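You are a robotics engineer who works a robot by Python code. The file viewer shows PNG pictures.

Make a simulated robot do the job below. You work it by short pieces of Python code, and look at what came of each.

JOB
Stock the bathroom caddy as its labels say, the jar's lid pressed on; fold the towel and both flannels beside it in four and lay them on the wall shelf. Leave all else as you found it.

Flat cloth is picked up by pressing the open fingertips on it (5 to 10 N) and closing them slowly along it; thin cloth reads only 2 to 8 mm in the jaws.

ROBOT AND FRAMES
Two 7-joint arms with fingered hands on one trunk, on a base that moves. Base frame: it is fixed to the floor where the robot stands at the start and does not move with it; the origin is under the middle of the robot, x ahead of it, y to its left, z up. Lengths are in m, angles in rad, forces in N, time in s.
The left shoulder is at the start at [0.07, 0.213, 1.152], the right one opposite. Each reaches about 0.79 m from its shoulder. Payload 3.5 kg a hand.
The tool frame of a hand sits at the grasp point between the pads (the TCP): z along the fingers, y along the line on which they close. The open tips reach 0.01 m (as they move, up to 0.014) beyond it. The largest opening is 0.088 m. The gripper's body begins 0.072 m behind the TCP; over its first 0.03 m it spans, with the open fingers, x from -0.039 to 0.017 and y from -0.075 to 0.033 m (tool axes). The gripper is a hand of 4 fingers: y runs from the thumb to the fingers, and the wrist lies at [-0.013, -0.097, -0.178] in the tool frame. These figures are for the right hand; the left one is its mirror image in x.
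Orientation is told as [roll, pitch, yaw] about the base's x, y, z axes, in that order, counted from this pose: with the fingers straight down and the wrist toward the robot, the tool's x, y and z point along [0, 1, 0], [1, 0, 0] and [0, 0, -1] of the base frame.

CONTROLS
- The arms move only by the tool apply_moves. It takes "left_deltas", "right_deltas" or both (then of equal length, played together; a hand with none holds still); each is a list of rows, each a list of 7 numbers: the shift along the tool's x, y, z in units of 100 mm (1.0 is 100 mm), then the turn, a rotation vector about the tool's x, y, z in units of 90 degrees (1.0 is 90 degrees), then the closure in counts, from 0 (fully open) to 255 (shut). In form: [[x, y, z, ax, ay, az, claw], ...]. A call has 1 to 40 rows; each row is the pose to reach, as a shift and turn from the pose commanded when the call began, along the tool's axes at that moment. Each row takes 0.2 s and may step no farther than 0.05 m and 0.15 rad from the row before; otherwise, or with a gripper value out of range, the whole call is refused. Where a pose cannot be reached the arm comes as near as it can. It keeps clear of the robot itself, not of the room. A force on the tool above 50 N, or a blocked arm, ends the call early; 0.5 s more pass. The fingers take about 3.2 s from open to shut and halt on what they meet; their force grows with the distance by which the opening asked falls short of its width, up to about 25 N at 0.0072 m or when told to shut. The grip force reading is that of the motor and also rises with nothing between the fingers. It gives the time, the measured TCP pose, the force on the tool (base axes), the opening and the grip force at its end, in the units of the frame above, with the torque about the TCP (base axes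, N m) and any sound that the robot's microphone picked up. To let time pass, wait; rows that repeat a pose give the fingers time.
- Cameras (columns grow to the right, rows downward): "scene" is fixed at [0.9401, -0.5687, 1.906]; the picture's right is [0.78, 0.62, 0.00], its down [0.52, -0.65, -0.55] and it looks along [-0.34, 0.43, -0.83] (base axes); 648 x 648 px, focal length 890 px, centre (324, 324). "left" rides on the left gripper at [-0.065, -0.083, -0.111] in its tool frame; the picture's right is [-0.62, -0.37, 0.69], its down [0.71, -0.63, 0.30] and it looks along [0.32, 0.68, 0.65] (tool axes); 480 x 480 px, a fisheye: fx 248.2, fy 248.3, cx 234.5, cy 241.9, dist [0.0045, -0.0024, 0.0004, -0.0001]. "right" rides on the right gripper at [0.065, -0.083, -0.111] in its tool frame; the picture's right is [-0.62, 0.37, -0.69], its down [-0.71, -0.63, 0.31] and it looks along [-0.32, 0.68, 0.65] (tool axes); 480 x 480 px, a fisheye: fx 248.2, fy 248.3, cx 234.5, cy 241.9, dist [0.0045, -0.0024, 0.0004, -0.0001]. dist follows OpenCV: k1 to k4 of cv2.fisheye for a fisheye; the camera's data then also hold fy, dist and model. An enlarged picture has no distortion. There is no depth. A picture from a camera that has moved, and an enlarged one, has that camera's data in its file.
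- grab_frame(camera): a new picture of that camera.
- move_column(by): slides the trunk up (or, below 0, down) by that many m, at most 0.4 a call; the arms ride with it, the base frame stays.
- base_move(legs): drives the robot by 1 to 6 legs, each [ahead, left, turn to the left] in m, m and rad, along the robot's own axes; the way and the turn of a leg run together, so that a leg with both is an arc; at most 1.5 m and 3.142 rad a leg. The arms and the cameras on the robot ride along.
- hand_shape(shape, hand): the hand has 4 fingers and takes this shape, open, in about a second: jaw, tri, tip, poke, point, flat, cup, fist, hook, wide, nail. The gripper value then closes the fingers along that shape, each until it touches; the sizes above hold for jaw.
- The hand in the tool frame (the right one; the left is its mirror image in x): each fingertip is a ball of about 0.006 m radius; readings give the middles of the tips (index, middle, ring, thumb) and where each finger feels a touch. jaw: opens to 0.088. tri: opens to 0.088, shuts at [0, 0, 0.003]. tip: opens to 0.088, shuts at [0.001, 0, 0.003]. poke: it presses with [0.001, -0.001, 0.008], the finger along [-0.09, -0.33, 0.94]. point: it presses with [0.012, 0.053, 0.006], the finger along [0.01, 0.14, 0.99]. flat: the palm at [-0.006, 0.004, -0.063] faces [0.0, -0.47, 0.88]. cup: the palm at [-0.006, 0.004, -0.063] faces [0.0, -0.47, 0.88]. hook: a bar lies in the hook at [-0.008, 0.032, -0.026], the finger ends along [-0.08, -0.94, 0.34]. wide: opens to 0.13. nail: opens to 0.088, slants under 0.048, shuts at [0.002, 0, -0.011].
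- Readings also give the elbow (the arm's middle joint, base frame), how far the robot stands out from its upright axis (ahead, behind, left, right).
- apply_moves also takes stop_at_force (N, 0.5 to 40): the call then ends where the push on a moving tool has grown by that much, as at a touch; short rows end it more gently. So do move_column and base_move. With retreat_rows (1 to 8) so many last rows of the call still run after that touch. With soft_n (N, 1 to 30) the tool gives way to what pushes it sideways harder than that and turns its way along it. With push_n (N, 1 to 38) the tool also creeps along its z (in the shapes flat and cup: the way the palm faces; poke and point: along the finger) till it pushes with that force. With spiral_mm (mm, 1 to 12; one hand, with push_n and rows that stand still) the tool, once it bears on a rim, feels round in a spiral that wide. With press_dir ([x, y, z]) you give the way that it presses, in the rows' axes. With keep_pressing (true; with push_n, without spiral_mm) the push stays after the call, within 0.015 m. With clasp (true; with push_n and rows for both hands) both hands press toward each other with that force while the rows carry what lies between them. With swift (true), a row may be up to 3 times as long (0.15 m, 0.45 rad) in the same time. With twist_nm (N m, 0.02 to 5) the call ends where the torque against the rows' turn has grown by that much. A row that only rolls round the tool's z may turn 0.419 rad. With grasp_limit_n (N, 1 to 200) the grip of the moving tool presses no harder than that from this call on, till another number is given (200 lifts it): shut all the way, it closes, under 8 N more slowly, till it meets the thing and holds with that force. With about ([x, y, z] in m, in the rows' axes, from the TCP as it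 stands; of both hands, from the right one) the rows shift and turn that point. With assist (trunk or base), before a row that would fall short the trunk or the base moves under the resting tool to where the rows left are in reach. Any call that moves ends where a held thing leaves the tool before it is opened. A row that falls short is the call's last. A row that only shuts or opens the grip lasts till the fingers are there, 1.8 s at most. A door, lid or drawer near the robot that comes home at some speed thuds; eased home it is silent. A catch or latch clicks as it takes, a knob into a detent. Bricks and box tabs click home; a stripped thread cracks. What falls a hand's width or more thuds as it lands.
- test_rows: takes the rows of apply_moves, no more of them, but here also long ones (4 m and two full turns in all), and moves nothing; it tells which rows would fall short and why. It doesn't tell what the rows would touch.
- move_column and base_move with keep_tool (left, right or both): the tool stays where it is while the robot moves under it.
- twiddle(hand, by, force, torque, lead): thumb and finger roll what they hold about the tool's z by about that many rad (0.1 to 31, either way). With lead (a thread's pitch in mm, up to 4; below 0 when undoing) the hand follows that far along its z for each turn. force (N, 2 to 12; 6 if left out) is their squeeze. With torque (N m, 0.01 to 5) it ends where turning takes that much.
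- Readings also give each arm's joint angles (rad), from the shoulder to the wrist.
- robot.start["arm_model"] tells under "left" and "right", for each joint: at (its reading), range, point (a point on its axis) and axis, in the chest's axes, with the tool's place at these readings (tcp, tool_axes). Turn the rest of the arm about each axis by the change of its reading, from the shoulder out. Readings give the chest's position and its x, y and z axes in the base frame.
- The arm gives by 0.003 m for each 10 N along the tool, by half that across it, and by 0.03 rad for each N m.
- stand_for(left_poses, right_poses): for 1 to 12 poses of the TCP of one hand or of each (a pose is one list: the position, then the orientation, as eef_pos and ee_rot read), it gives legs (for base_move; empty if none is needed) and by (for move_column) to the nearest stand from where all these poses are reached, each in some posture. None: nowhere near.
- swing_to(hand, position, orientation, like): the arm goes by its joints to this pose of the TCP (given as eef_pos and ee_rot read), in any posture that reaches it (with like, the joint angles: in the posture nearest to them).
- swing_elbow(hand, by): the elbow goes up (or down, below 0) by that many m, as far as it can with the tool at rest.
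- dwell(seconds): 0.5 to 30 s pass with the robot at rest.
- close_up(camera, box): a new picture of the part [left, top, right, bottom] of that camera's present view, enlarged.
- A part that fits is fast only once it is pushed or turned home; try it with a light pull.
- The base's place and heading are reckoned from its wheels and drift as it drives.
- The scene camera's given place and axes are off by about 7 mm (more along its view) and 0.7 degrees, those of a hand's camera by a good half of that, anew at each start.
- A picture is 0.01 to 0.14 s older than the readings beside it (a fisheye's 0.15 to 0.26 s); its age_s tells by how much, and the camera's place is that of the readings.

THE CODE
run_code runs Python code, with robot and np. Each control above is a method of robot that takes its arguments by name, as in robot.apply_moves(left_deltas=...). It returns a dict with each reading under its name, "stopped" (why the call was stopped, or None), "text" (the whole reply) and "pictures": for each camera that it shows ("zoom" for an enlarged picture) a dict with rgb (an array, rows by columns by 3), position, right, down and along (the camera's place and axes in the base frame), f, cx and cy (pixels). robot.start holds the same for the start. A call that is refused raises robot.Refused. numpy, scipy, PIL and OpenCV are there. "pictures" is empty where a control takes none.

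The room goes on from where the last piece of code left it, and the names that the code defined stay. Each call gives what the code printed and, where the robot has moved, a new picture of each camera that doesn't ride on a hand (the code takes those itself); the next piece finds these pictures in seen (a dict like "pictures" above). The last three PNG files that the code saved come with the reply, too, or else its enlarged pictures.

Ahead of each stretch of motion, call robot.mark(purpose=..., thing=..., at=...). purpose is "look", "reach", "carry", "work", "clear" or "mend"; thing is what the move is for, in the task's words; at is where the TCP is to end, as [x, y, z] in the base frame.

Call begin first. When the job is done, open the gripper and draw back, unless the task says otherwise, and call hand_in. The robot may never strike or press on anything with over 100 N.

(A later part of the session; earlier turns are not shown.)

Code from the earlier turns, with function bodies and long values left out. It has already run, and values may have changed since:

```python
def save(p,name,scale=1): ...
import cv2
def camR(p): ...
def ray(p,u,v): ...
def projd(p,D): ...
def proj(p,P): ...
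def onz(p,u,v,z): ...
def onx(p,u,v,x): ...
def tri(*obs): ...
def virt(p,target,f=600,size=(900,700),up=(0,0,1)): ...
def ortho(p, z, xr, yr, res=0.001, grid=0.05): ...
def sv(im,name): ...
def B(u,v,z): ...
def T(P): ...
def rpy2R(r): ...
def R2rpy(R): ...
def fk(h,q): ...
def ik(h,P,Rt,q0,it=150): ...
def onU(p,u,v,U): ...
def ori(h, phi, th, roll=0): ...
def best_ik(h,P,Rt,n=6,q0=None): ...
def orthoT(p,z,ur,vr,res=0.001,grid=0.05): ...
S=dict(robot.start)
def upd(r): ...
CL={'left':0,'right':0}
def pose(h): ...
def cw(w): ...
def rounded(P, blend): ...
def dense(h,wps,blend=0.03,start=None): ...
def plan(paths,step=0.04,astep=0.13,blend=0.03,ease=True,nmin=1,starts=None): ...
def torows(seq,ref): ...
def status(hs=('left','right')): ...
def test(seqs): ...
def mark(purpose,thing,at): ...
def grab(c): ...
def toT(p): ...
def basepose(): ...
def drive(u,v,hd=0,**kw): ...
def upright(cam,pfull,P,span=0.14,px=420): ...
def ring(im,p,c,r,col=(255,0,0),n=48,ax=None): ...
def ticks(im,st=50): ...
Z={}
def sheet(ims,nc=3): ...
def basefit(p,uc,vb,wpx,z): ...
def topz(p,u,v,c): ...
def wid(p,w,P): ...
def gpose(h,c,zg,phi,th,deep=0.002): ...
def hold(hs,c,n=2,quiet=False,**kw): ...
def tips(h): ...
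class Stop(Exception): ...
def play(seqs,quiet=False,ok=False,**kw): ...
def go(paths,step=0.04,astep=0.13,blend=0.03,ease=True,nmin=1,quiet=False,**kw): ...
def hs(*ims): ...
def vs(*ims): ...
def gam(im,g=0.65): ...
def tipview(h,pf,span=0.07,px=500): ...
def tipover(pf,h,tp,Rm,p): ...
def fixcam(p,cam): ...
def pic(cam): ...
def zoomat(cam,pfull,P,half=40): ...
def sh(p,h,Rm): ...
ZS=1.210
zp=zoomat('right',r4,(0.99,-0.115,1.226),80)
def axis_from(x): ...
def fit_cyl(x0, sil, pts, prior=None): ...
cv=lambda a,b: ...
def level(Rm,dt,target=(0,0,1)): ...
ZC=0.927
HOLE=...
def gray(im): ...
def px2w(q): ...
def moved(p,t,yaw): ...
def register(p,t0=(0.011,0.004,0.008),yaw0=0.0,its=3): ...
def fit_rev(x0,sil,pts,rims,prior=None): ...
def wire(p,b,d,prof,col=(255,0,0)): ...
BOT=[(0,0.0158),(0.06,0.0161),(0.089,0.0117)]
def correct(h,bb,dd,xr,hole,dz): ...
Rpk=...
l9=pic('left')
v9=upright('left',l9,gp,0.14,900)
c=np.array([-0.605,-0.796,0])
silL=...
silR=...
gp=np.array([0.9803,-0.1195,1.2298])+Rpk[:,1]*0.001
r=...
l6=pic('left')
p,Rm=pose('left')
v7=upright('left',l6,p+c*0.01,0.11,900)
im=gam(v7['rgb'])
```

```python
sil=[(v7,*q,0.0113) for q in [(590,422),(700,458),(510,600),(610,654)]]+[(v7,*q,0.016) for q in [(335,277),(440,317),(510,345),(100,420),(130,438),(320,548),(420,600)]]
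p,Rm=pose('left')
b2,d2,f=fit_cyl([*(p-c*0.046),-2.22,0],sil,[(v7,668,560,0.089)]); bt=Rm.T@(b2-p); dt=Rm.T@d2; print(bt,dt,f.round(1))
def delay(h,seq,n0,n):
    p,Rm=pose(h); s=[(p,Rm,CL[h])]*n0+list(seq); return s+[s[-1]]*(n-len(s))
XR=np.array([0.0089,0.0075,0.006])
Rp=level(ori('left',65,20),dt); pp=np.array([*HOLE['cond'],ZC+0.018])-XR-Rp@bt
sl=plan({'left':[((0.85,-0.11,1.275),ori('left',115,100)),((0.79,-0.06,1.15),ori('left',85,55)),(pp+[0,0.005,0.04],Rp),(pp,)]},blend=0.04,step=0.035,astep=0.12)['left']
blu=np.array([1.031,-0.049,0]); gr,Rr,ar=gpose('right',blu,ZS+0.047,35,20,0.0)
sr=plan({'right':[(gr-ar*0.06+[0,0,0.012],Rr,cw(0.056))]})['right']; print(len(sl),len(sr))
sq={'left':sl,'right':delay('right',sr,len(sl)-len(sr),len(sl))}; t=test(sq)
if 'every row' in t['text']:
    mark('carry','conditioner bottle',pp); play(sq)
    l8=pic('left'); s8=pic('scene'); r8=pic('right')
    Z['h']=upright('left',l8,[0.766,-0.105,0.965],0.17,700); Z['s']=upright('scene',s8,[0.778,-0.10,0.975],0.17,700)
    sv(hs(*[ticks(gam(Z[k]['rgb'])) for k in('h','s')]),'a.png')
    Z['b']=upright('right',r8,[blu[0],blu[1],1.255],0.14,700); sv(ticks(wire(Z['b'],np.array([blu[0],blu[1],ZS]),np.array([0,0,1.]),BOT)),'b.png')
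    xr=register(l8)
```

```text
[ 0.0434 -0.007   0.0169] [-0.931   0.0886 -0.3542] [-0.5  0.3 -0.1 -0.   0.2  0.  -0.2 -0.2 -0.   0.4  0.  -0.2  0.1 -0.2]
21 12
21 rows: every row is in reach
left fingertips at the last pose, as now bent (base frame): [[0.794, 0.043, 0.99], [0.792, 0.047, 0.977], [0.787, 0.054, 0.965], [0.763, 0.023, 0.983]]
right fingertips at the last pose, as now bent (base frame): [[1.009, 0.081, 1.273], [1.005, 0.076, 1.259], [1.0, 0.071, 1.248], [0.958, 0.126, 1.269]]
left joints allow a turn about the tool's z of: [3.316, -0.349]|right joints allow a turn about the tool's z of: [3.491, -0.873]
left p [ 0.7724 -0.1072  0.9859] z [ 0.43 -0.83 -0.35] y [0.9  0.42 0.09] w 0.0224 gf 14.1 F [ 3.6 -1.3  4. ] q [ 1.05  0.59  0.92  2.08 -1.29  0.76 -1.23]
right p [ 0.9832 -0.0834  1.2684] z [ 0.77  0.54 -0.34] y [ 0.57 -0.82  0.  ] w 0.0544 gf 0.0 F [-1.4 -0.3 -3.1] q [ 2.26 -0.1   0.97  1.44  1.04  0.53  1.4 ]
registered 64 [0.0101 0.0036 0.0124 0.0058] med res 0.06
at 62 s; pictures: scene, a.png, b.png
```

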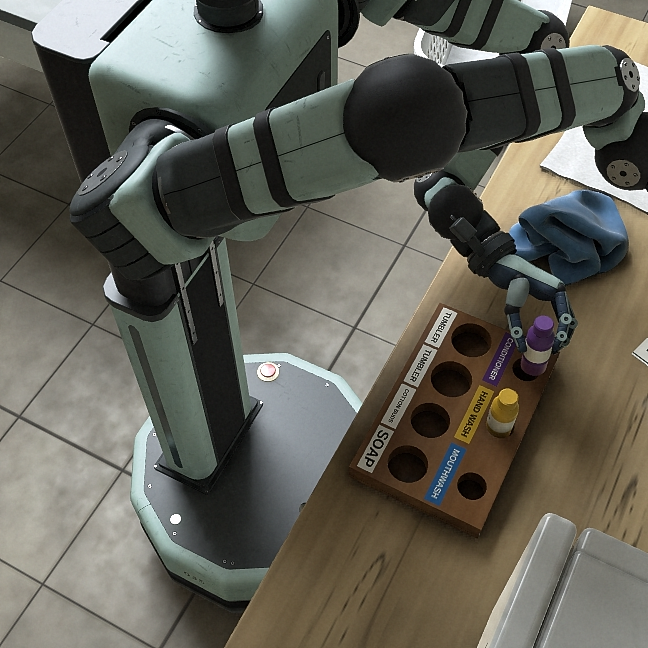

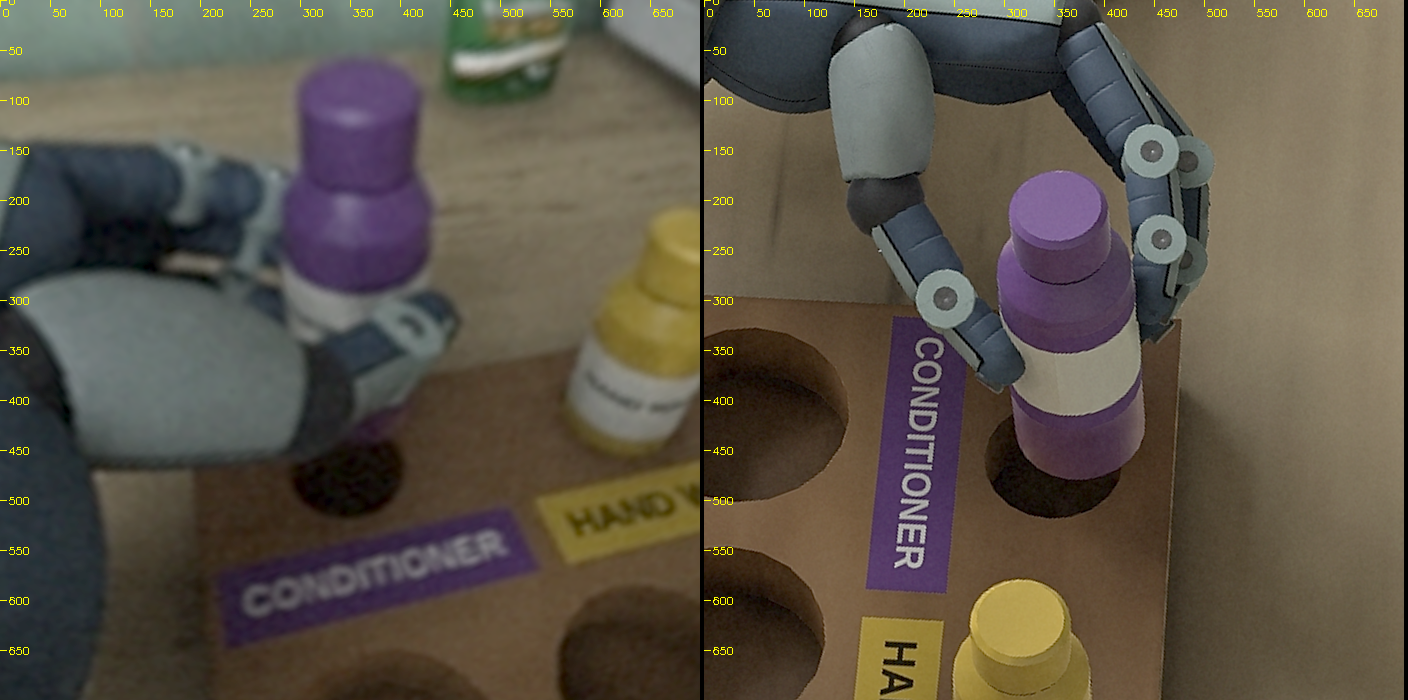

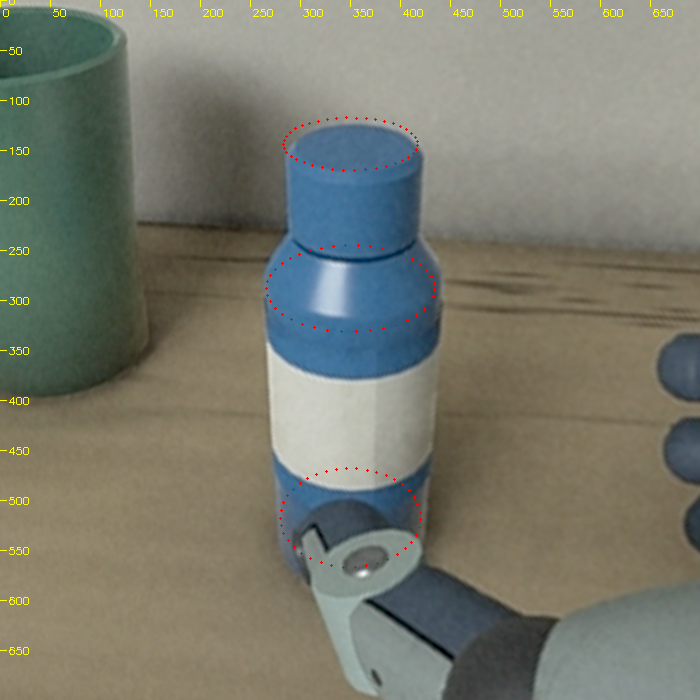

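```python
H=moved(Z['h'],xr[:3],xr[3]); Sv=Z['s']
sil=[(H,*q,0.0113) for q in [(298,100),(303,165),(422,98),(415,172)]]+[(H,*q,0.016) for q in [(282,225),(285,300),(432,222),(427,280)]]+[(Sv,*q,0.016) for q in [(294,275),(310,425),(431,280),(440,415)]]
bb,dd,f=fit_rev([0.78,-0.1,0.945,0,0],sil,[(H,360,80,0.089),(Sv,354,205,0.089)],[(Sv,380,479,0,0.0155),(H,370,443,0,0.0155)])
print(bb,dd,f.round(1)); print('to hole',np.array([*HOLE['cond'],ZC])-bb)
ims=[]
for P_ in (H,Sv):
    im=wire(P_,bb,dd,BOT); ring(im,P_,[*HOLE['cond'],ZC],0.01725,(0,255,0)); ims.append(ticks(im))
sv(hs(*ims),'a.png')
V=Z['b']
sil=[(V,*q,0.0113) for q in [(286,165),(290,232),(423,165),(420,232)]]+[(V,*q,0.016) for q in [(264,300),(272,450),(278,535),(443,300),(432,450),(428,520)]]
b3,d3,f=fit_rev([1.03,-0.05,1.21,0,0],sil,[(V,354,147,0.089)],[],prior=lambda b,d:[d[0],d[1]]); print('blue',b3,f.round(1)); print(S['left_elbow'])
```

```text
[ 0.7844 -0.1047  0.9507] [-0.0532  0.0148  0.9985] [-0.2 -0.4  0.1 -0.1  0.1  1.1 -0.4 -0.  -0.  -0.1  0.1  0.2 -0.4  0.2
 -1.   0.5  0.1  0.   1.1  0.7]
to hole [-0.0066  0.0042 -0.0237]
blue [ 1.0207 -0.0506  1.2134] [-0.1 -0.3  0.1  0.1  0.1  0.2  0.   0.1 -0.2 -0.2 -0.   0.   0.   0.
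 -0. ]
[0.551, 0.347, 1.1231]
at 62 s; pictures: a.png
```

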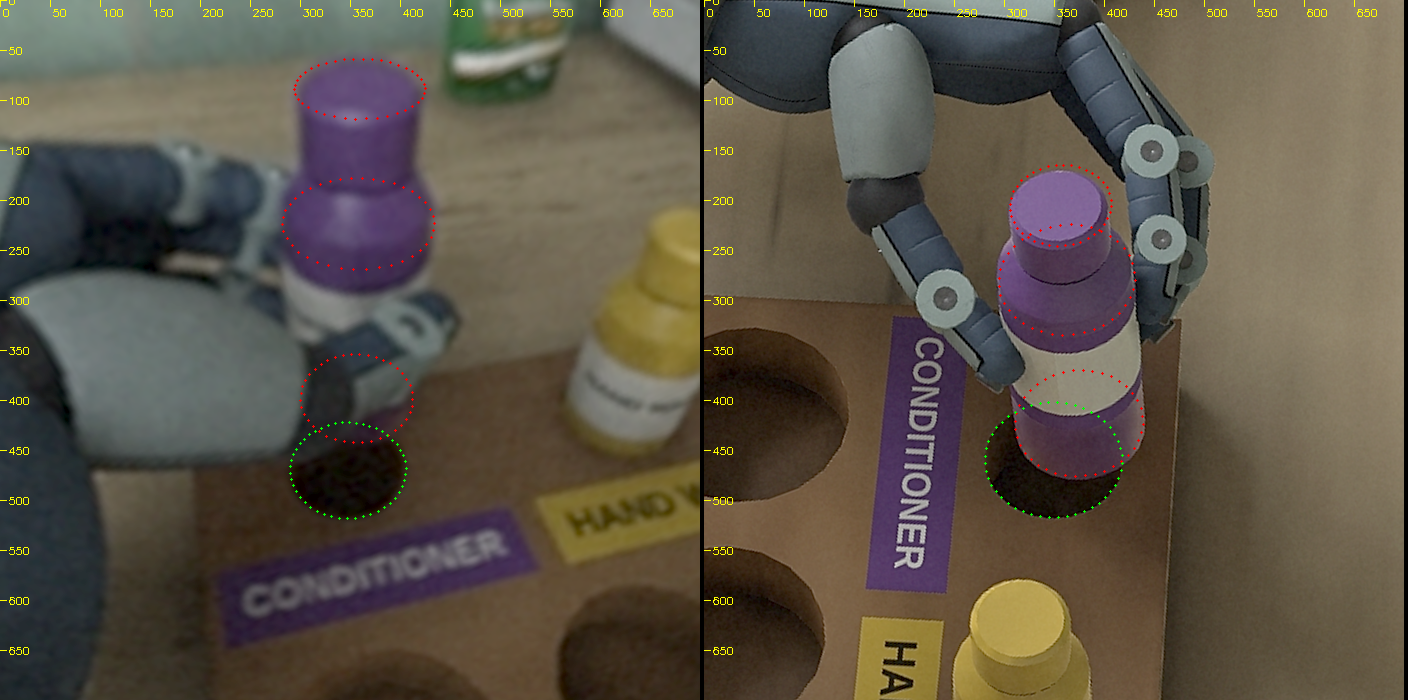

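```python
pn,Rn,bl,dl=correct('left',bb,dd,xr,HOLE['cond'],0.006); print(pn,bl,dl)
mark('carry','conditioner bottle',pn-[0,0,0.02])
go({'left':[(pn,Rn)]},step=0.01,nmin=2,quiet=True)
r=go({'left':[(pn-[0,0,0.020],Rn)]},step=0.004,stop_at_force=4)
s8=pic('scene'); Z['s']=upright('scene',s8,[0.778,-0.10,0.955],0.15,600); sv(gam(Z['s']['rgb']),'a.png')
```

```text
[ 0.7684 -0.1037  0.9683] [ 0.0438 -0.0031  0.0185] [-0.9208  0.049  -0.3869]
left joints allow a turn about the tool's z of: [3.491, -0.349]
left joints allow a turn about the tool's z of: [3.491, -0.349]
left p [ 0.7685 -0.1043  0.9487] z [ 0.41 -0.83 -0.39] y [0.91 0.42 0.05] w 0.0224 gf 14.6 F [ 4.2 -1.6  3.8] q [ 1.03  0.58  0.88  2.   -1.23  0.76 -1.13]
at 64 s; pictures: scene, a.png
```

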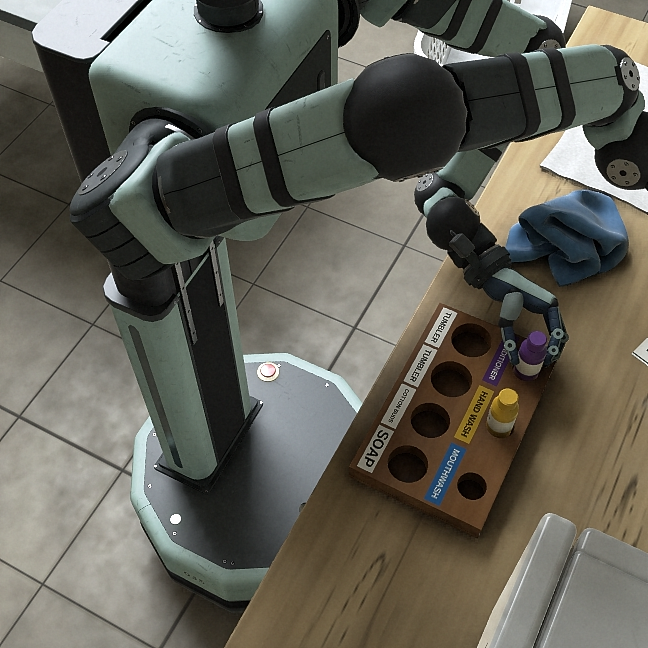

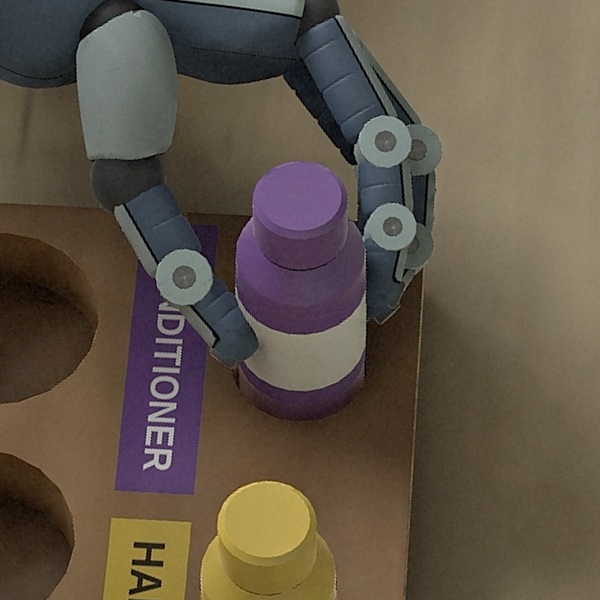

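```python
p,Rm=pose('left'); mark('clear','conditioner bottle',(0.76,0.0,1.05))
hold('left',cw(0.052),1,quiet=True)
a=Rm[:,2].copy(); a[2]=0; a/=np.linalg.norm(a)
tL=np.array([1.046,0.333,0]); gl,Rl,al=gpose('left',tL,ZS+0.073,20,45,0.003)
blu=np.array([1.023,-0.0506,0]); gr,Rr,ar=gpose('right',blu,1.212+0.046,35,20,0.0)
sq=plan({'left':[(p-a*0.04+[0,0,0.02],),((0.78,0.10,1.10),ori('left',50,35),cw(0.065)),((0.86,0.30,1.28),ori('left',28,42),cw(0.08)),(gl-Rl[:,2]*0.065,Rl)]},blend=0.04)
sr=plan({'right':[(gr-ar*0.02+[0,0,0.002],Rr,cw(0.052)),(gr,)]},step=0.015)['right']
sq['right']=delay('right',sr,len(sq['left'])-len(sr),len(sq['left'])); t=test(sq)
if 'every row' in t['text']:
    mark('reach','tumbler and mouthwash bottle',gl); play(sq)
    r=hold('right',255,2,grasp_limit_n=14); print(r['right_fingertips'],r.get('right_touch'))
    l8=pic('left'); r8=pic('right')
    TUM=[(0,0.0255),(0.085,0.0293)]
    Z['t']=upright('left',l8,[tL[0],tL[1],1.255],0.14,700); Z['b']=upright('right',r8,[blu[0],blu[1],1.255],0.14,700)
    sv(hs(ticks(wire(Z['t'],np.array([tL[0],tL[1],ZS]),np.array([0,0,1.]),TUM)),ticks(wire(Z['b'],np.array([blu[0],blu[1],1.212]),np.array([0,0,1.]),BOT))),'a.png')
```

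```text
20 rows: every row is in reach
left fingertips at the last pose, as now bent (base frame): [[0.934, 0.558, 1.33], [0.924, 0.56, 1.321], [0.912, 0.562, 1.313], [0.919, 0.495, 1.328]]
right fingertips at the last pose, as now bent (base frame): [[1.042, 0.12, 1.262], [1.038, 0.116, 1.248], [1.033, 0.111, 1.237], [0.991, 0.165, 1.258]]
left joints allow a turn about the tool's z of: [1.92, -0.175]|right joints allow a turn about the tool's z of: [0.873, -0.698]
left p [1.005  0.3471 1.3294] z [ 0.67 -0.24 -0.7 ] y [0.34 0.94 0.  ] w 0.0803 gf 0.0 F [1.9 0.5 1.6] q [2.31 0.73 1.01 0.91 1.04 0.09 0.04]
right p [ 1.0227 -0.0503  1.2581] z [ 0.77  0.54 -0.34] y [ 0.58 -0.82  0.  ] w 0.0525 gf 0.0 F [-1.1 -0.5 -3.3] q [ 2.15 -0.23  0.92  1.13  0.93  0.45  1.26]
right p [ 1.0227 -0.0505  1.2582] z [ 0.77  0.54 -0.34] y [ 0.58 -0.82  0.  ] w 0.0243 gf 14.4 F [-1.3 -0.7 -3.1] q [ 2.15 -0.23  0.92  1.13  0.93  0.45  1.26]
[[0.0043, 0.016, 0.0034], [-0.0093, 0.0174, 0.0029], [-0.0223, 0.0157, -0.0001], [0.0006, -0.021, 0.0022]] [[0.0052, 0.0131, 0.002], [-0.0091, 0.0142, 0.0024], [-0.023, 0.0126, 0.002], [0.0004, -0.0164, 0.0019]]
at 73 s; pictures: scene, a.png
```

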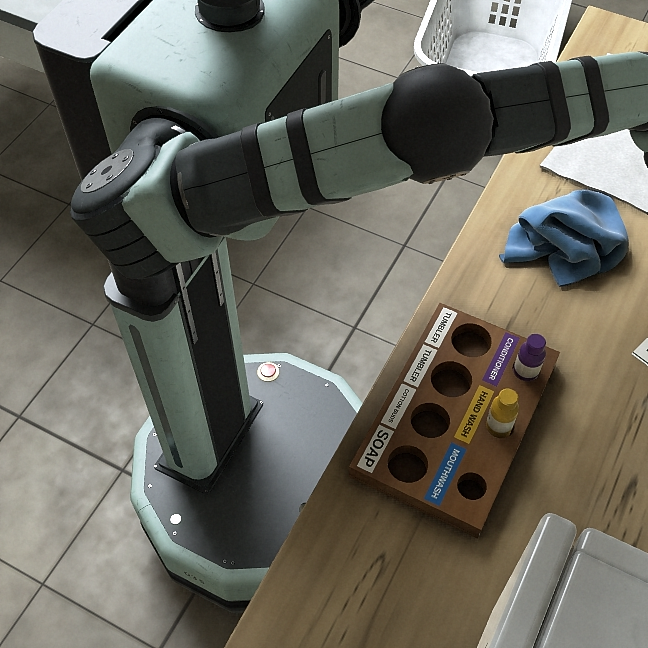

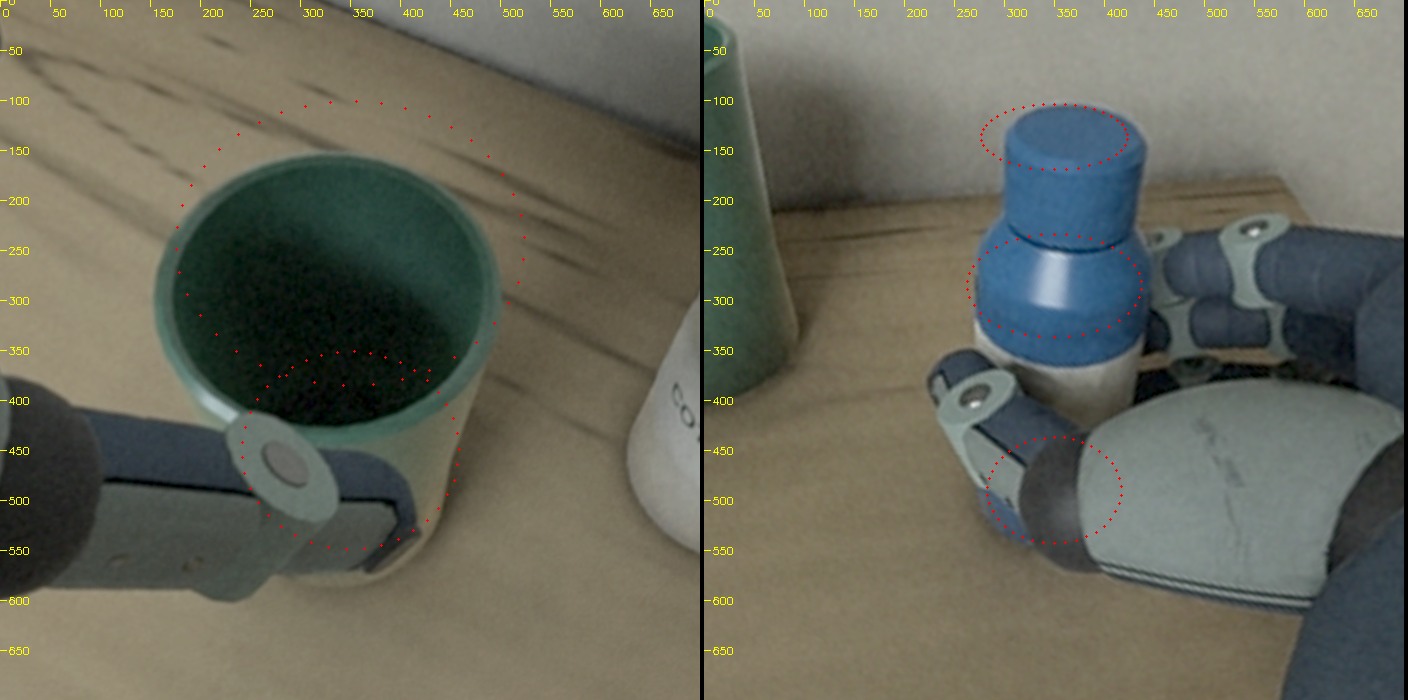

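```python
V=Z['t']; rT=lambda s:0.0255+(0.0293-0.0255)*s/0.085
rims=[(V,*q,0.085,0.0293) for q in [(154,298),(500,292),(335,153),(325,443),(205,198),(452,190),(195,392),(455,390)]]+[(V,335,586,0,0.0255)]
b3,d3,f=fit_rev([1.04,0.33,1.21,0,0],[(V,440,520,rT),(V,470,425,rT)],[],rims,prior=lambda b,d:[d[0],d[1]]); print(b3,f.round(1))
ZJ=upright('left',l8,[1.09,0.252,1.25],0.14,700); JAR=[(0,0.0232),(0.072,0.0232)]
sv(hs(ticks(wire(V,b3,d3,TUM)),ticks(wire(ZJ,np.array([1.095,0.252,ZS]),d3,JAR))),'a.png')
```

```text
[1.038  0.3325 1.2047] [ 0.7  0.5  0.4 -0.5 -0.4  0.1 -0.2  0.4  0.3 -0.7 -0.4 -0.   0.1]
at 73 s; pictures: a.png
```

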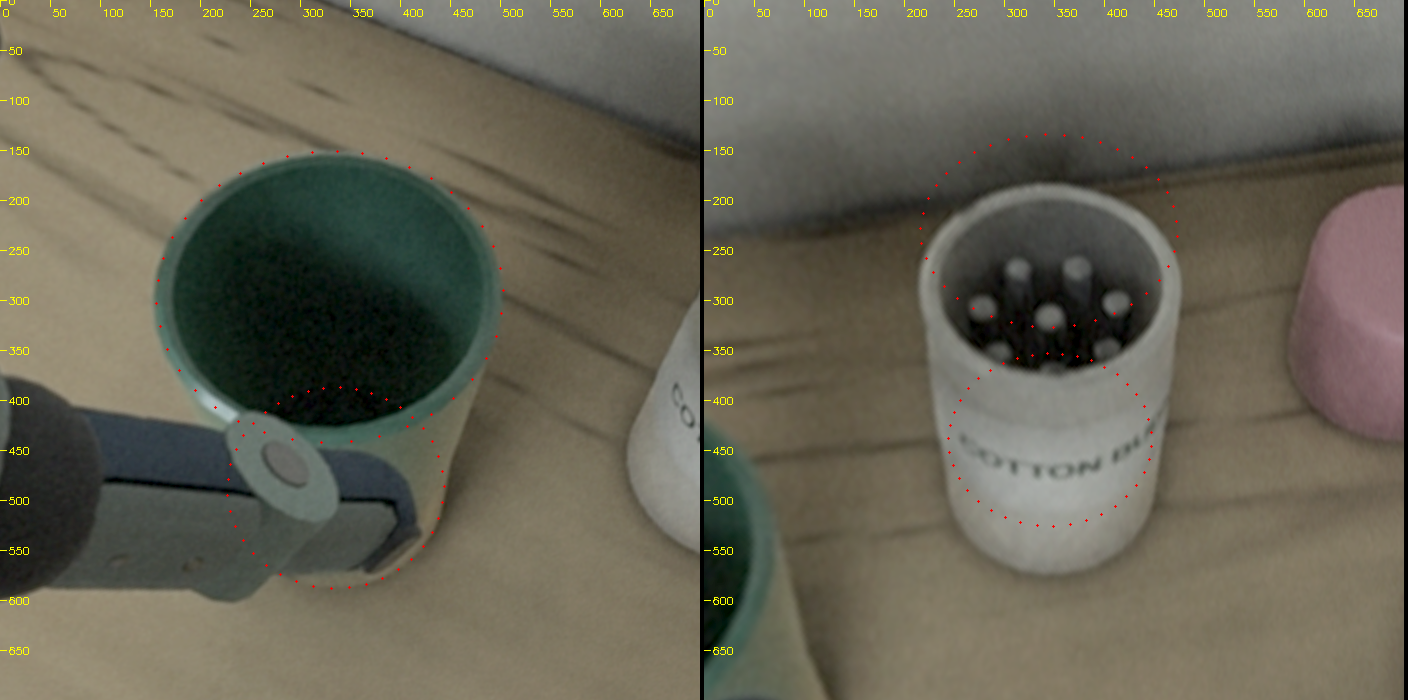

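```python
rims=[(ZJ,*q,0.072,0.0232) for q in [(215,288),(477,285),(345,184),(348,378)]]+[(ZJ,348,575,0,0.0229)]
bj,_,f=fit_rev([1.09,0.25,1.21,0,0],[(ZJ,243,490,0.0231),(ZJ,452,490,0.0231)],[],rims,prior=lambda b,d:[d[0],d[1]]); print('jar',bj,f.round(1))
tb=np.array([1.037,0.332,1.2065]); gl,Rl,al=gpose('left',tb,tb[2]+0.073,20,45,0.004)
go({'left':[(gl-Rl[:,2]*0.03,Rl),(gl,Rl,cw(0.075))]},step=0.02,blend=0.01,quiet=True)
r=hold('left',255,2,grasp_limit_n=14); print(r['left_fingertips'],r.get('left_touch'))
pR,RR_=pose('right'); pL,RL_=pose('left')
btL=RL_.T@(tb-pL); dtL=RL_.T@np.array([0,0,1.]); btR=RR_.T@(np.array([1.023,-0.0506,1.212])-pR); dtR=RR_.T@np.array([0,0,1.])
mark('carry','tumbler and mouthwash bottle',(0.768,-0.285,0.99))
if S['left_grip_width']>0.04:
    r=go({'left':[(pL+[-0.005,0,0.018],)],'right':[(pR+[-0.005,0,0.018],)]},step=0.007); print(r['left_fingertips'],r.get('left_touch'),r['right_fingertips'])
l8=pic('left'); p,Rm=pose('left'); Z['t']=upright('left',l8,p-[0,0,0.02],0.14,700)
sv(ticks(wire(Z['t'],p+Rm@btL,Rm@dtL,TUM)),'a.png')
```

```text
jar [1.0842 0.2538 1.2086] [ 0.3  0.4  0.  -0.1 -0.7 -1.1  0.3  0.1  0. ]
left joints allow a turn about the tool's z of: [1.745, -0.175]
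left p [1.0405 0.3307 1.2797] z [ 0.67 -0.24 -0.71] y [0.34 0.94 0.  ] w 0.0461 gf 13.8 F [1.9 0.3 1.8] q [2.17 0.67 1.   0.85 0.93 0.1  0.09]
[[-0.0042, 0.0291, 0.0031], [0.0098, 0.0322, 0.0026], [0.0228, 0.0322, 0.0], [-0.0007, -0.0286, 0.0029]] [[-0.0036, 0.0261, 0.0007], [0.0089, 0.0282, 0.0034], [0.0228, 0.0265, -0.0001], [-0.0005, -0.0252, 0.0003]]
left joints allow a turn about the tool's z of: [1.745, -0.175]|right joints allow a turn about the tool's z of: [0.873, -0.698]
left p [1.0352 0.3309 1.2982] z [ 0.67 -0.24 -0.71] y [0.34 0.94 0.  ] w 0.0458 gf 13.7 F [2.2 0.3 0.4] q [2.2  0.66 1.   0.84 0.97 0.08 0.08]
right p [ 1.0179 -0.051   1.277 ] z [ 0.77  0.54 -0.34] y [ 0.58 -0.82  0.  ] w 0.024 gf 14.1 F [-1.2 -0.3 -3.3] q [ 2.2  -0.22  0.94  1.15  0.95  0.43  1.26]
[[-0.0042, 0.0291, 0.0031], [0.0098, 0.0322, 0.0026], [0.0228, 0.0322, 0.0], [-0.0006, -0.0293, 0.003]] [[-0.0042, 0.0254, 0.0014], [0.0092, 0.0274, 0.0033], [0.0218, 0.0262, -0.0006], [0.0015, -0.0247, 0.0005]] [[0.0043, 0.016, 0.0034], [-0.0093, 0.0174, 0.0029], [-0.0229, 0.0168, -0.0008], [-0.0003, -0.0211, 0.0015]]
at 79 s; pictures: scene, a.png
```

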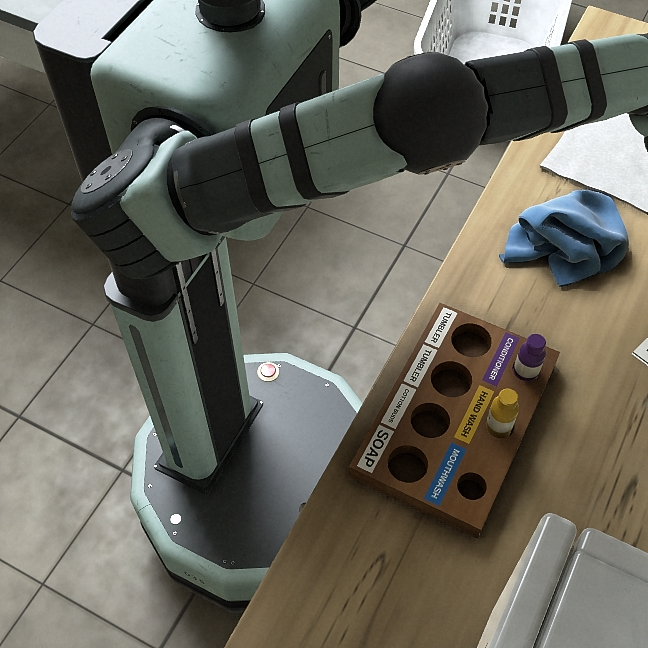

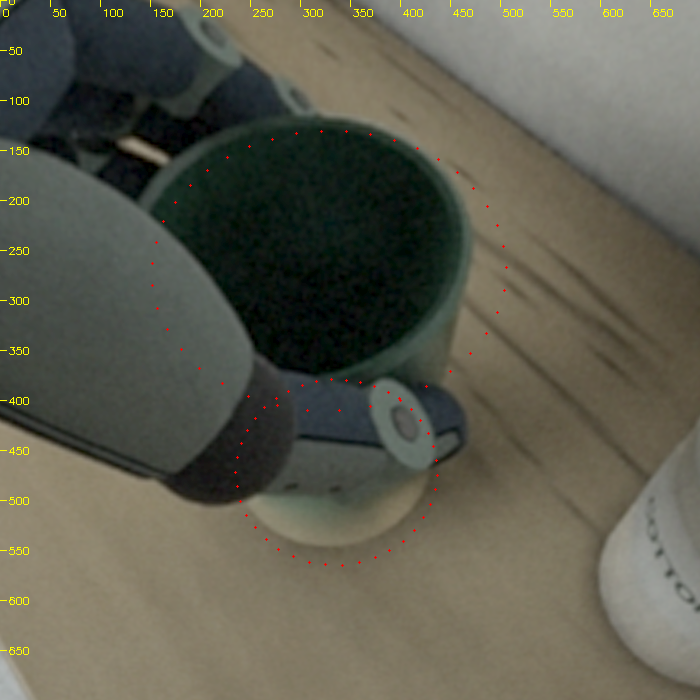

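```python
V=Z['t']; p,Rm=pose('left')
rims=[(V,*q,0.085,0.0293) for q in [(140,200),(200,143),(315,115),(420,150),(472,245),(440,330),(385,372)]]+[(V,*q,0,0.0255) for q in [(330,546),(262,517),(400,517)]]
b3,d3,f=fit_rev([*(p+Rm@btL),0,0],[(V,453,340,rT)],[],rims); btL=Rm.T@(b3-p); dtL=Rm.T@d3; print(btL,dtL,d3,f.round(1))
XR=np.array([0.0095,0.005,0.009])
RpL=level(ori('left',85,45),dtL); ppL=np.array([*HOLE['t1'],ZC+0.02])-XR-RpL@btL
RpR=level(ori('right',45,20),dtR); ppR=np.array([*HOLE['mouth'],ZC+0.02])-XR-RpR@btR
sq=plan({'left':[((0.86,0.27,1.31),ori('left',35,45)),((0.74,0.08,1.15),ori('left',68,45)),(ppL+[0,0.01,0.05],RpL),(ppL,)],
         'right':[((0.87,-0.12,1.285),ori('right',38,20)),((0.79,-0.27,1.15),ori('right',43,20)),(ppR+[0,0,0.05],RpR),(ppR,)]},blend=0.04,step=0.035,astep=0.12); t=test(sq)
def clear_shelf(seq,drop):
    return min([999]+[q[0][2]-drop-ZS for q in seq if q[0][0]>0.89])
print(clear_shelf(sq['left'],0.075),clear_shelf(sq['right'],0.048))
if 'every row' in t['text']:
    mark('carry','tumbler and mouthwash bottle',ppR); play(sq)
    l8=pic('left'); s8=pic('scene'); r8=pic('right')
    Z['h']=upright('left',l8,[0.69,-0.096,0.975],0.17,700); Z['s']=upright('scene',s8,[0.70,-0.09,0.975],0.17,700)
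    Z['h2']=upright('right',r8,[0.768,-0.285,0.965],0.17,700); Z['s2']=upright('scene',s8,[0.778,-0.28,0.975],0.17,700)
    sv(hs(*[ticks(gam(Z[k]['rgb'])) for k in('h','s')]),'a.png'); sv(hs(*[ticks(gam(Z[k]['rgb'])) for k in('h2','s2')]),'b.png')
    xr=register(l8); xr2=register(r8)
```

```text
[0.0532 0.0048 0.0488] [-0.66   -0.0117 -0.7512] [-0.0668  0.0097  0.9977] [-0.3 -0.   0.1  0.  -0.1  0.2  0.2 -0.1  0.4 -0.3 -0.2]
23 rows: left hand would fall short: row 14, 15, 16, 17, 18, 19, 20, 21, 22, 23 (row 14: joint 4 at its end (1 is at the shoulder); short by 0.03 m and 0.07 rad; another posture of the arm reaches the last pose; with assist the robot looks for a place from which the rows are in reach)
right hand would fall short: row 14, 15, 16, 17, 18, 19, 20, 21, 22, 23 (row 14: joint 4 at its end (1 is at the shoulder); short by 0.024 m and 0.017 rad; another posture of the arm reaches the last pose; with assist the robot looks for a place from which the rows are in reach)
left fingertips at the last pose, as now bent (base frame): [[0.722, 0.027, 1.011], [0.721, 0.039, 1.001], [0.718, 0.05, 0.995], [0.665, 0.015, 1.009]]
right fingertips at the last pose, as now bent (base frame): [[0.823, -0.142, 0.987], [0.821, -0.147, 0.974], [0.816, -0.153, 0.962], [0.79, -0.124, 0.983]]
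0.014247454554634942 0.019618033375734756
at 79 s; pictures: scene
```

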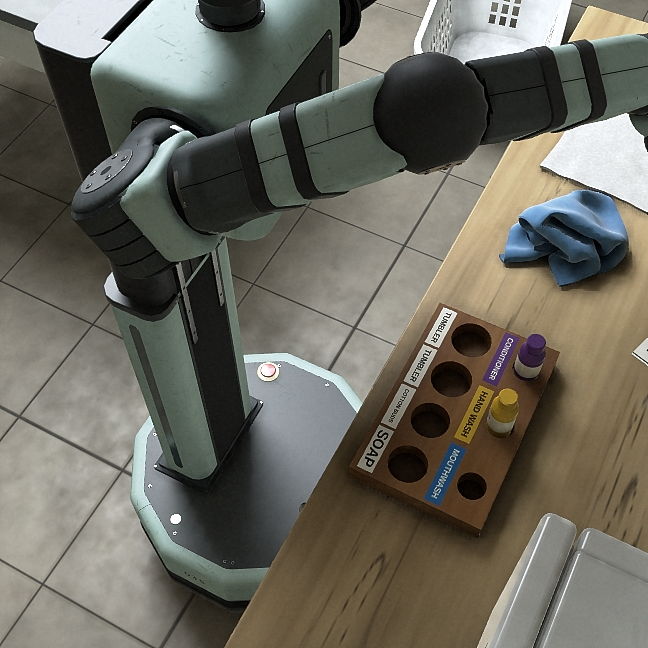

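```python
def mk(phiL,phiR):
    global RpL,ppL,RpR,ppR
    RpL=level(ori('left',phiL,45),dtL); ppL=np.array([*HOLE['t1'],ZC+0.02])-XR-RpL@btL
    RpR=level(ori('right',phiR,20),dtR); ppR=np.array([*HOLE['mouth'],ZC+0.02])-XR-RpR@btR
    return {'left':[((0.87,0.27,1.31),ori('left',35,45)),((0.83,0.08,1.13),ori('left',68,45)),(ppL+[0.01,0.02,0.05],RpL),(ppL,)],
         'right':[((0.875,-0.12,1.285),ori('right',40,20)),((0.84,-0.26,1.12),ori('right',phiR,20)),(ppR+[0,0,0.045],RpR),(ppR,)]}
for a_,b_ in ((85,50),(85,65),(95,75)):
    pth=mk(a_,b_); pth['left'].append((ppL-[0,0,0.04],)); pth['right'].append((ppR-[0,0,0.035],))
    for h in pth:
        print(a_,b_,h); test(plan({h:pth[h]},blend=0.04,step=0.035,astep=0.12))
```

```text
85 50 left
24 rows: left hand would fall short: row 19, 20, 21 (row 19: joint 4 at its end (1 is at the shoulder); short by 0.034 m and 0.052 rad; another posture of the arm reaches the last pose; with assist the robot looks for a place from which the rows are in reach)
left fingertips at the last pose, as now bent (base frame): [[0.721, 0.027, 0.971], [0.721, 0.039, 0.961], [0.718, 0.05, 0.955], [0.665, 0.015, 0.969]]
85 50 right
19 rows: every row is in reach
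right fingertips at the last pose, as now bent (base frame): [[0.823, -0.14, 0.952], [0.822, -0.146, 0.939], [0.817, -0.152, 0.927], [0.789, -0.125, 0.948]]
85 65 left
24 rows: left hand would fall short: row 19, 20, 21 (row 19: joint 4 at its end (1 is at the shoulder); short by 0.034 m and 0.052 rad; another posture of the arm reaches the last pose; with assist the robot looks for a place from which the rows are in reach)
left fingertips at the last pose, as now bent (base frame): [[0.721, 0.027, 0.971], [0.721, 0.039, 0.961], [0.718, 0.05, 0.955], [0.665, 0.015, 0.969]]
85 65 right
19 rows: every row is in reach
right fingertips at the last pose, as now bent (base frame): [[0.823, -0.136, 0.952], [0.823, -0.142, 0.939], [0.821, -0.149, 0.927], [0.786, -0.13, 0.948]]
95 75 left
24 rows: every row is in reach
left fingertips at the last pose, as now bent (base frame): [[0.72, 0.022, 0.971], [0.722, 0.034, 0.961], [0.72, 0.046, 0.955], [0.662, 0.02, 0.969]]
95 75 right
19 rows: every row is in reach
right fingertips at the last pose, as now bent (base frame): [[0.822, -0.133, 0.952], [0.824, -0.139, 0.939], [0.822, -0.146, 0.927], [0.785, -0.134, 0.948]]
at 79 s; pictures: scene
```

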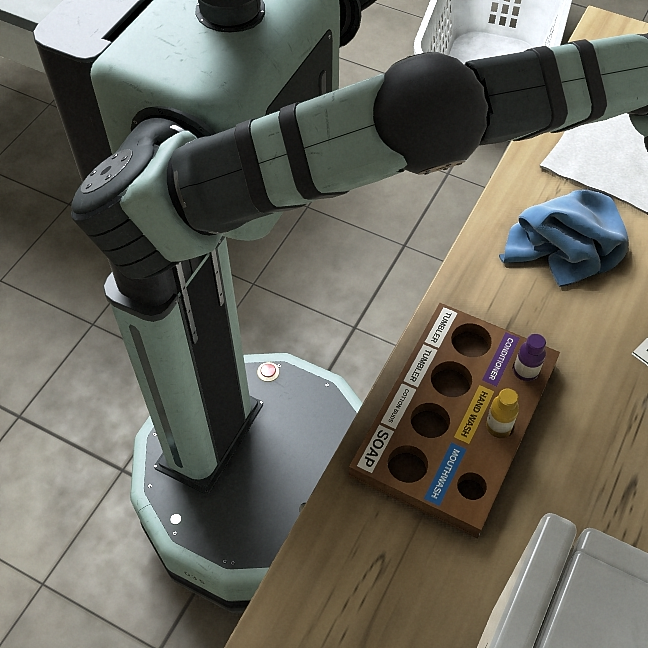

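```python
sq=plan(mk(96,60),blend=0.04,step=0.035,astep=0.12); t=test(sq)
print(clear_shelf(sq['left'],0.075),clear_shelf(sq['right'],0.048))
if 'every row' in t['text']:
    mark('carry','tumbler and mouthwash bottle',ppR); play(sq)
    l8=pic('left'); s8=pic('scene'); r8=pic('right')
    Z['h']=upright('left',l8,[0.69,-0.096,0.975],0.17,700); Z['s']=upright('scene',s8,[0.70,-0.09,0.975],0.17,700)
    Z['h2']=upright('right',r8,[0.768,-0.285,0.965],0.17,700); Z['s2']=upright('scene',s8,[0.778,-0.28,0.975],0.17,700)
    sv(hs(*[ticks(gam(Z[k]['rgb'])) for k in('h','s')]),'a.png'); sv(hs(*[ticks(gam(Z[k]['rgb'])) for k in('h2','s2')]),'b.png')
    xr=register(l8); xr2=register(r8)
```

```text
23 rows: every row is in reach
left fingertips at the last pose, as now bent (base frame): [[0.72, 0.022, 1.011], [0.722, 0.033, 1.001], [0.721, 0.045, 0.995], [0.662, 0.021, 1.009]]
right fingertips at the last pose, as now bent (base frame): [[0.823, -0.137, 0.987], [0.823, -0.143, 0.974], [0.82, -0.15, 0.962], [0.787, -0.128, 0.983]]
0.01430988962962787 0.019621413336497806
left joints allow a turn about the tool's z of: [3.491, 0.0]|right joints allow a turn about the tool's z of: [3.491, -3.316]
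left p [ 0.6835 -0.1032  1.0109] z [-0.08 -0.66 -0.75] y [ 0.99 -0.1  -0.02] w 0.0458 gf 13.9 F [ 2.3 -1.8  1.7] q [ 1.66  0.84  0.95  2.46  0.14  0.77 -0.49]
right p [ 0.7667 -0.2846  0.9838] z [ 0.47  0.81 -0.34] y [ 0.87 -0.5   0.  ] w 0.023 gf 14.3 F [-1.1 -1.1 -2.7] q [ 1.39  0.98  0.48  2.17 -1.2   0.51 -0.83]
registered 106 [ 0.0096  0.0028  0.0095 -0.0024] med res 0.07
registered 70 [0.0152 0.006  0.0063 0.0179] med res 0.06
at 84 s; pictures: scene, a.png, b.png
```

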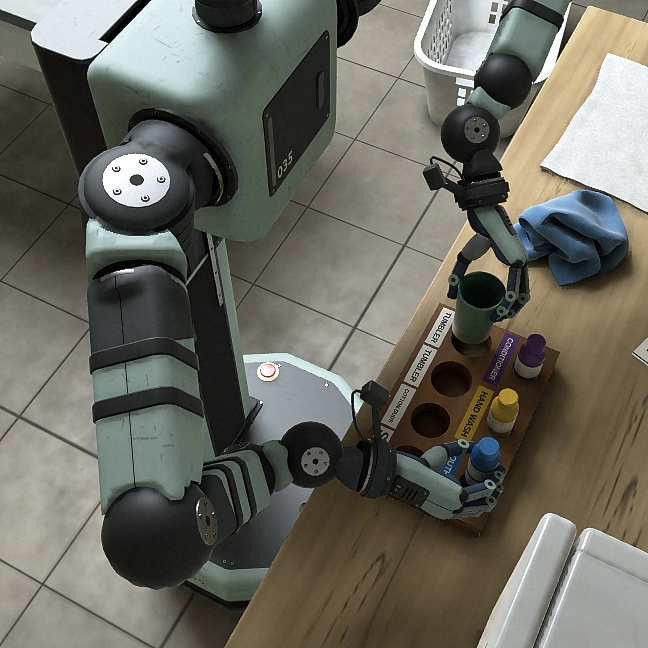

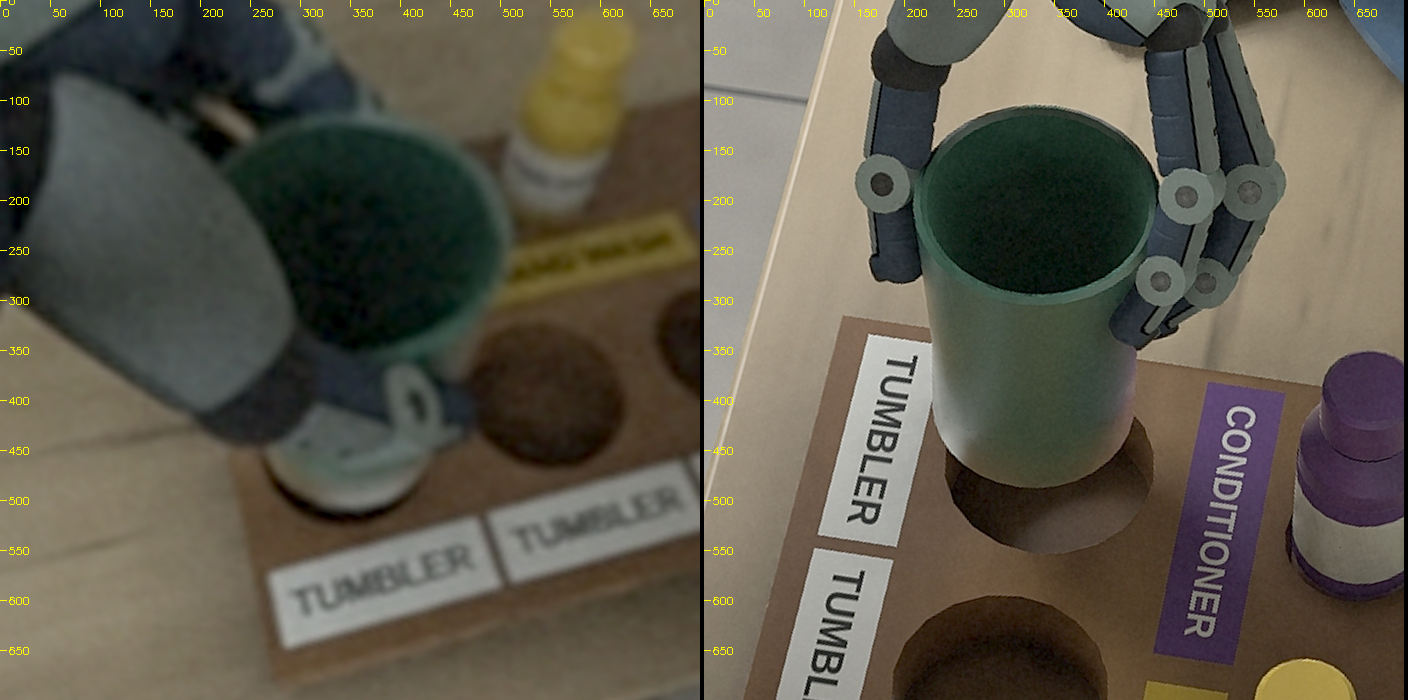

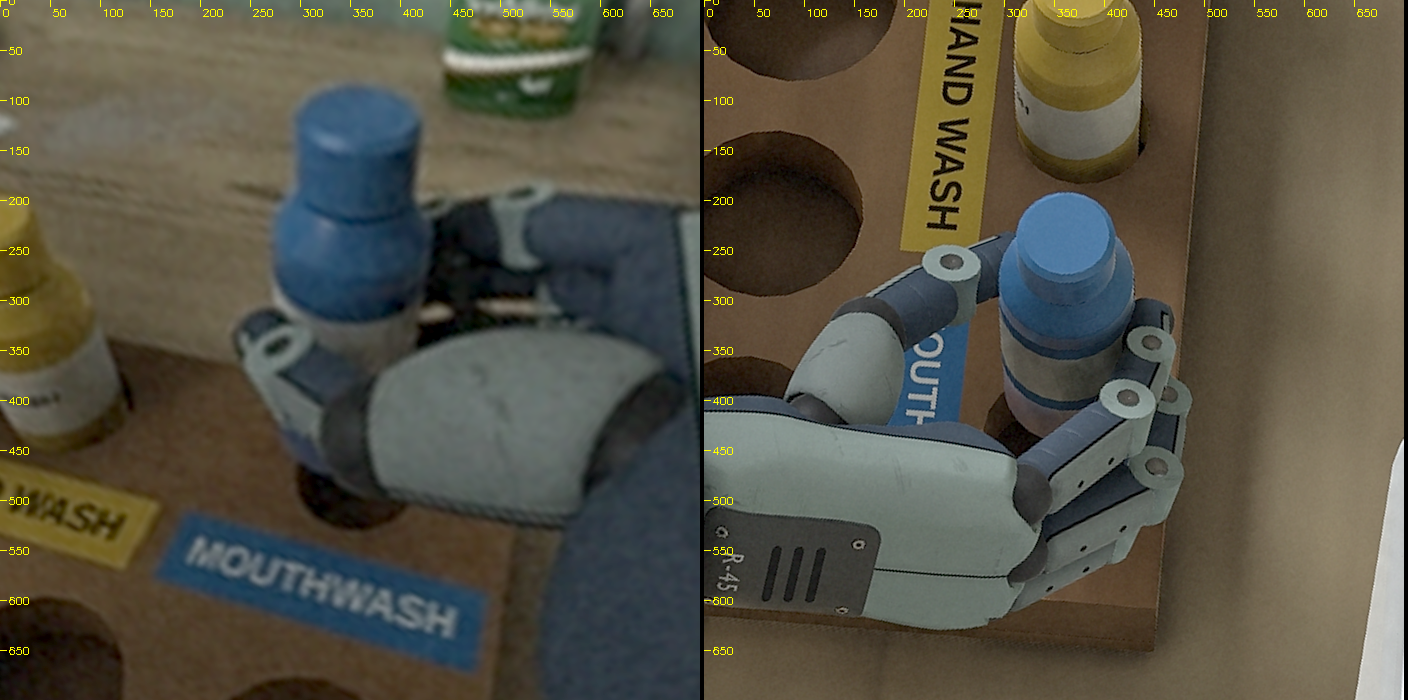

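```python
H=moved(Z['h'],xr[:3],xr[3]); Sv=Z['s']
rims=[(H,*q,0.085,0.0296) for q in [(222,165),(330,112),(440,138),(512,240),(492,308)]]+[(H,*q,0,0.025) for q in [(350,513),(280,480),(410,488)]]+[(Sv,*q,0.085,0.0296) for q in [(211,200),(455,205),(333,106),(333,303)]]+[(Sv,*q,0,0.025) for q in [(328,487),(260,465),(400,460)]]
rT=lambda s:0.025+(0.0296-0.025)*s/0.085
bb,dd,f=fit_rev([0.695,-0.09,0.945,0,0],[(Sv,228,400,rT),(Sv,432,385,rT)],[],rims); print(bb,dd,f.round(1)); print('to hole',np.array([*HOLE['t1'],ZC])-bb)
TUM=[(0,0.025),(0.085,0.0296)]
ims=[]
for P_ in (H,Sv):
    im=wire(P_,bb,dd,TUM); ring(im,P_,[*HOLE['t1'],ZC],0.02625,(0,255,0)); ims.append(ticks(im))
sv(hs(*ims),'a.png')
H2=moved(Z['h2'],xr2[:3],xr2[3]); S2=Z['s2']
sil=[(H2,*q,0.0113) for q in [(294,135),(298,195),(423,135),(416,205)]]+[(H2,*q,0.016) for q in [(273,240),(429,255),(279,425)]]+[(S2,*q,0.016) for q in [(295,290),(296,385),(430,295)]]
bb2,dd2,f=fit_rev([0.78,-0.28,0.945,0,0],sil,[(H2,359,111,0.089),(S2,361,231,0.089)],[(H2,300,463,0,0.0155),(H2,322,476,0,0.0155),(S2,310,422,0,0.0155),(S2,335,438,0,0.0155)])
print(bb2,dd2,f.round(1)); print('to hole',np.array([*HOLE['mouth'],ZC])-bb2)
ims=[]
for P_ in (H2,S2):
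    im=wire(P_,bb2,dd2,BOT); ring(im,P_,[*HOLE['mouth'],ZC],0.01725,(0,255,0)); ims.append(ticks(im))
sv(hs(*ims),'b.png')
```

```text
[ 0.6946 -0.0908  0.9512] [ 0.0164 -0.0106  0.9998] [-0.5 -0.2 -1.1  0.2 -0.4 -0.   0.1  0.2 -1.1  0.1 -1.6 -1.  -1.3 -0.8
 -0.8 -0.6 -1. ]
to hole [ 0.0044 -0.0008 -0.0242]
[ 0.7797 -0.2749  0.9444] [ 0.0137 -0.0494  0.9987] [ 0.2 -0.5  0.3  0.8 -0.1  0.2  0.  -0.3 -0.4  0.4  0.1 -0.1  0.1  0.5
 -1.2 -0.6  0.2  0.8  0.  -0.3]
to hole [-0.0023 -0.0058 -0.0174]
at 84 s; pictures: a.png, b.png
```

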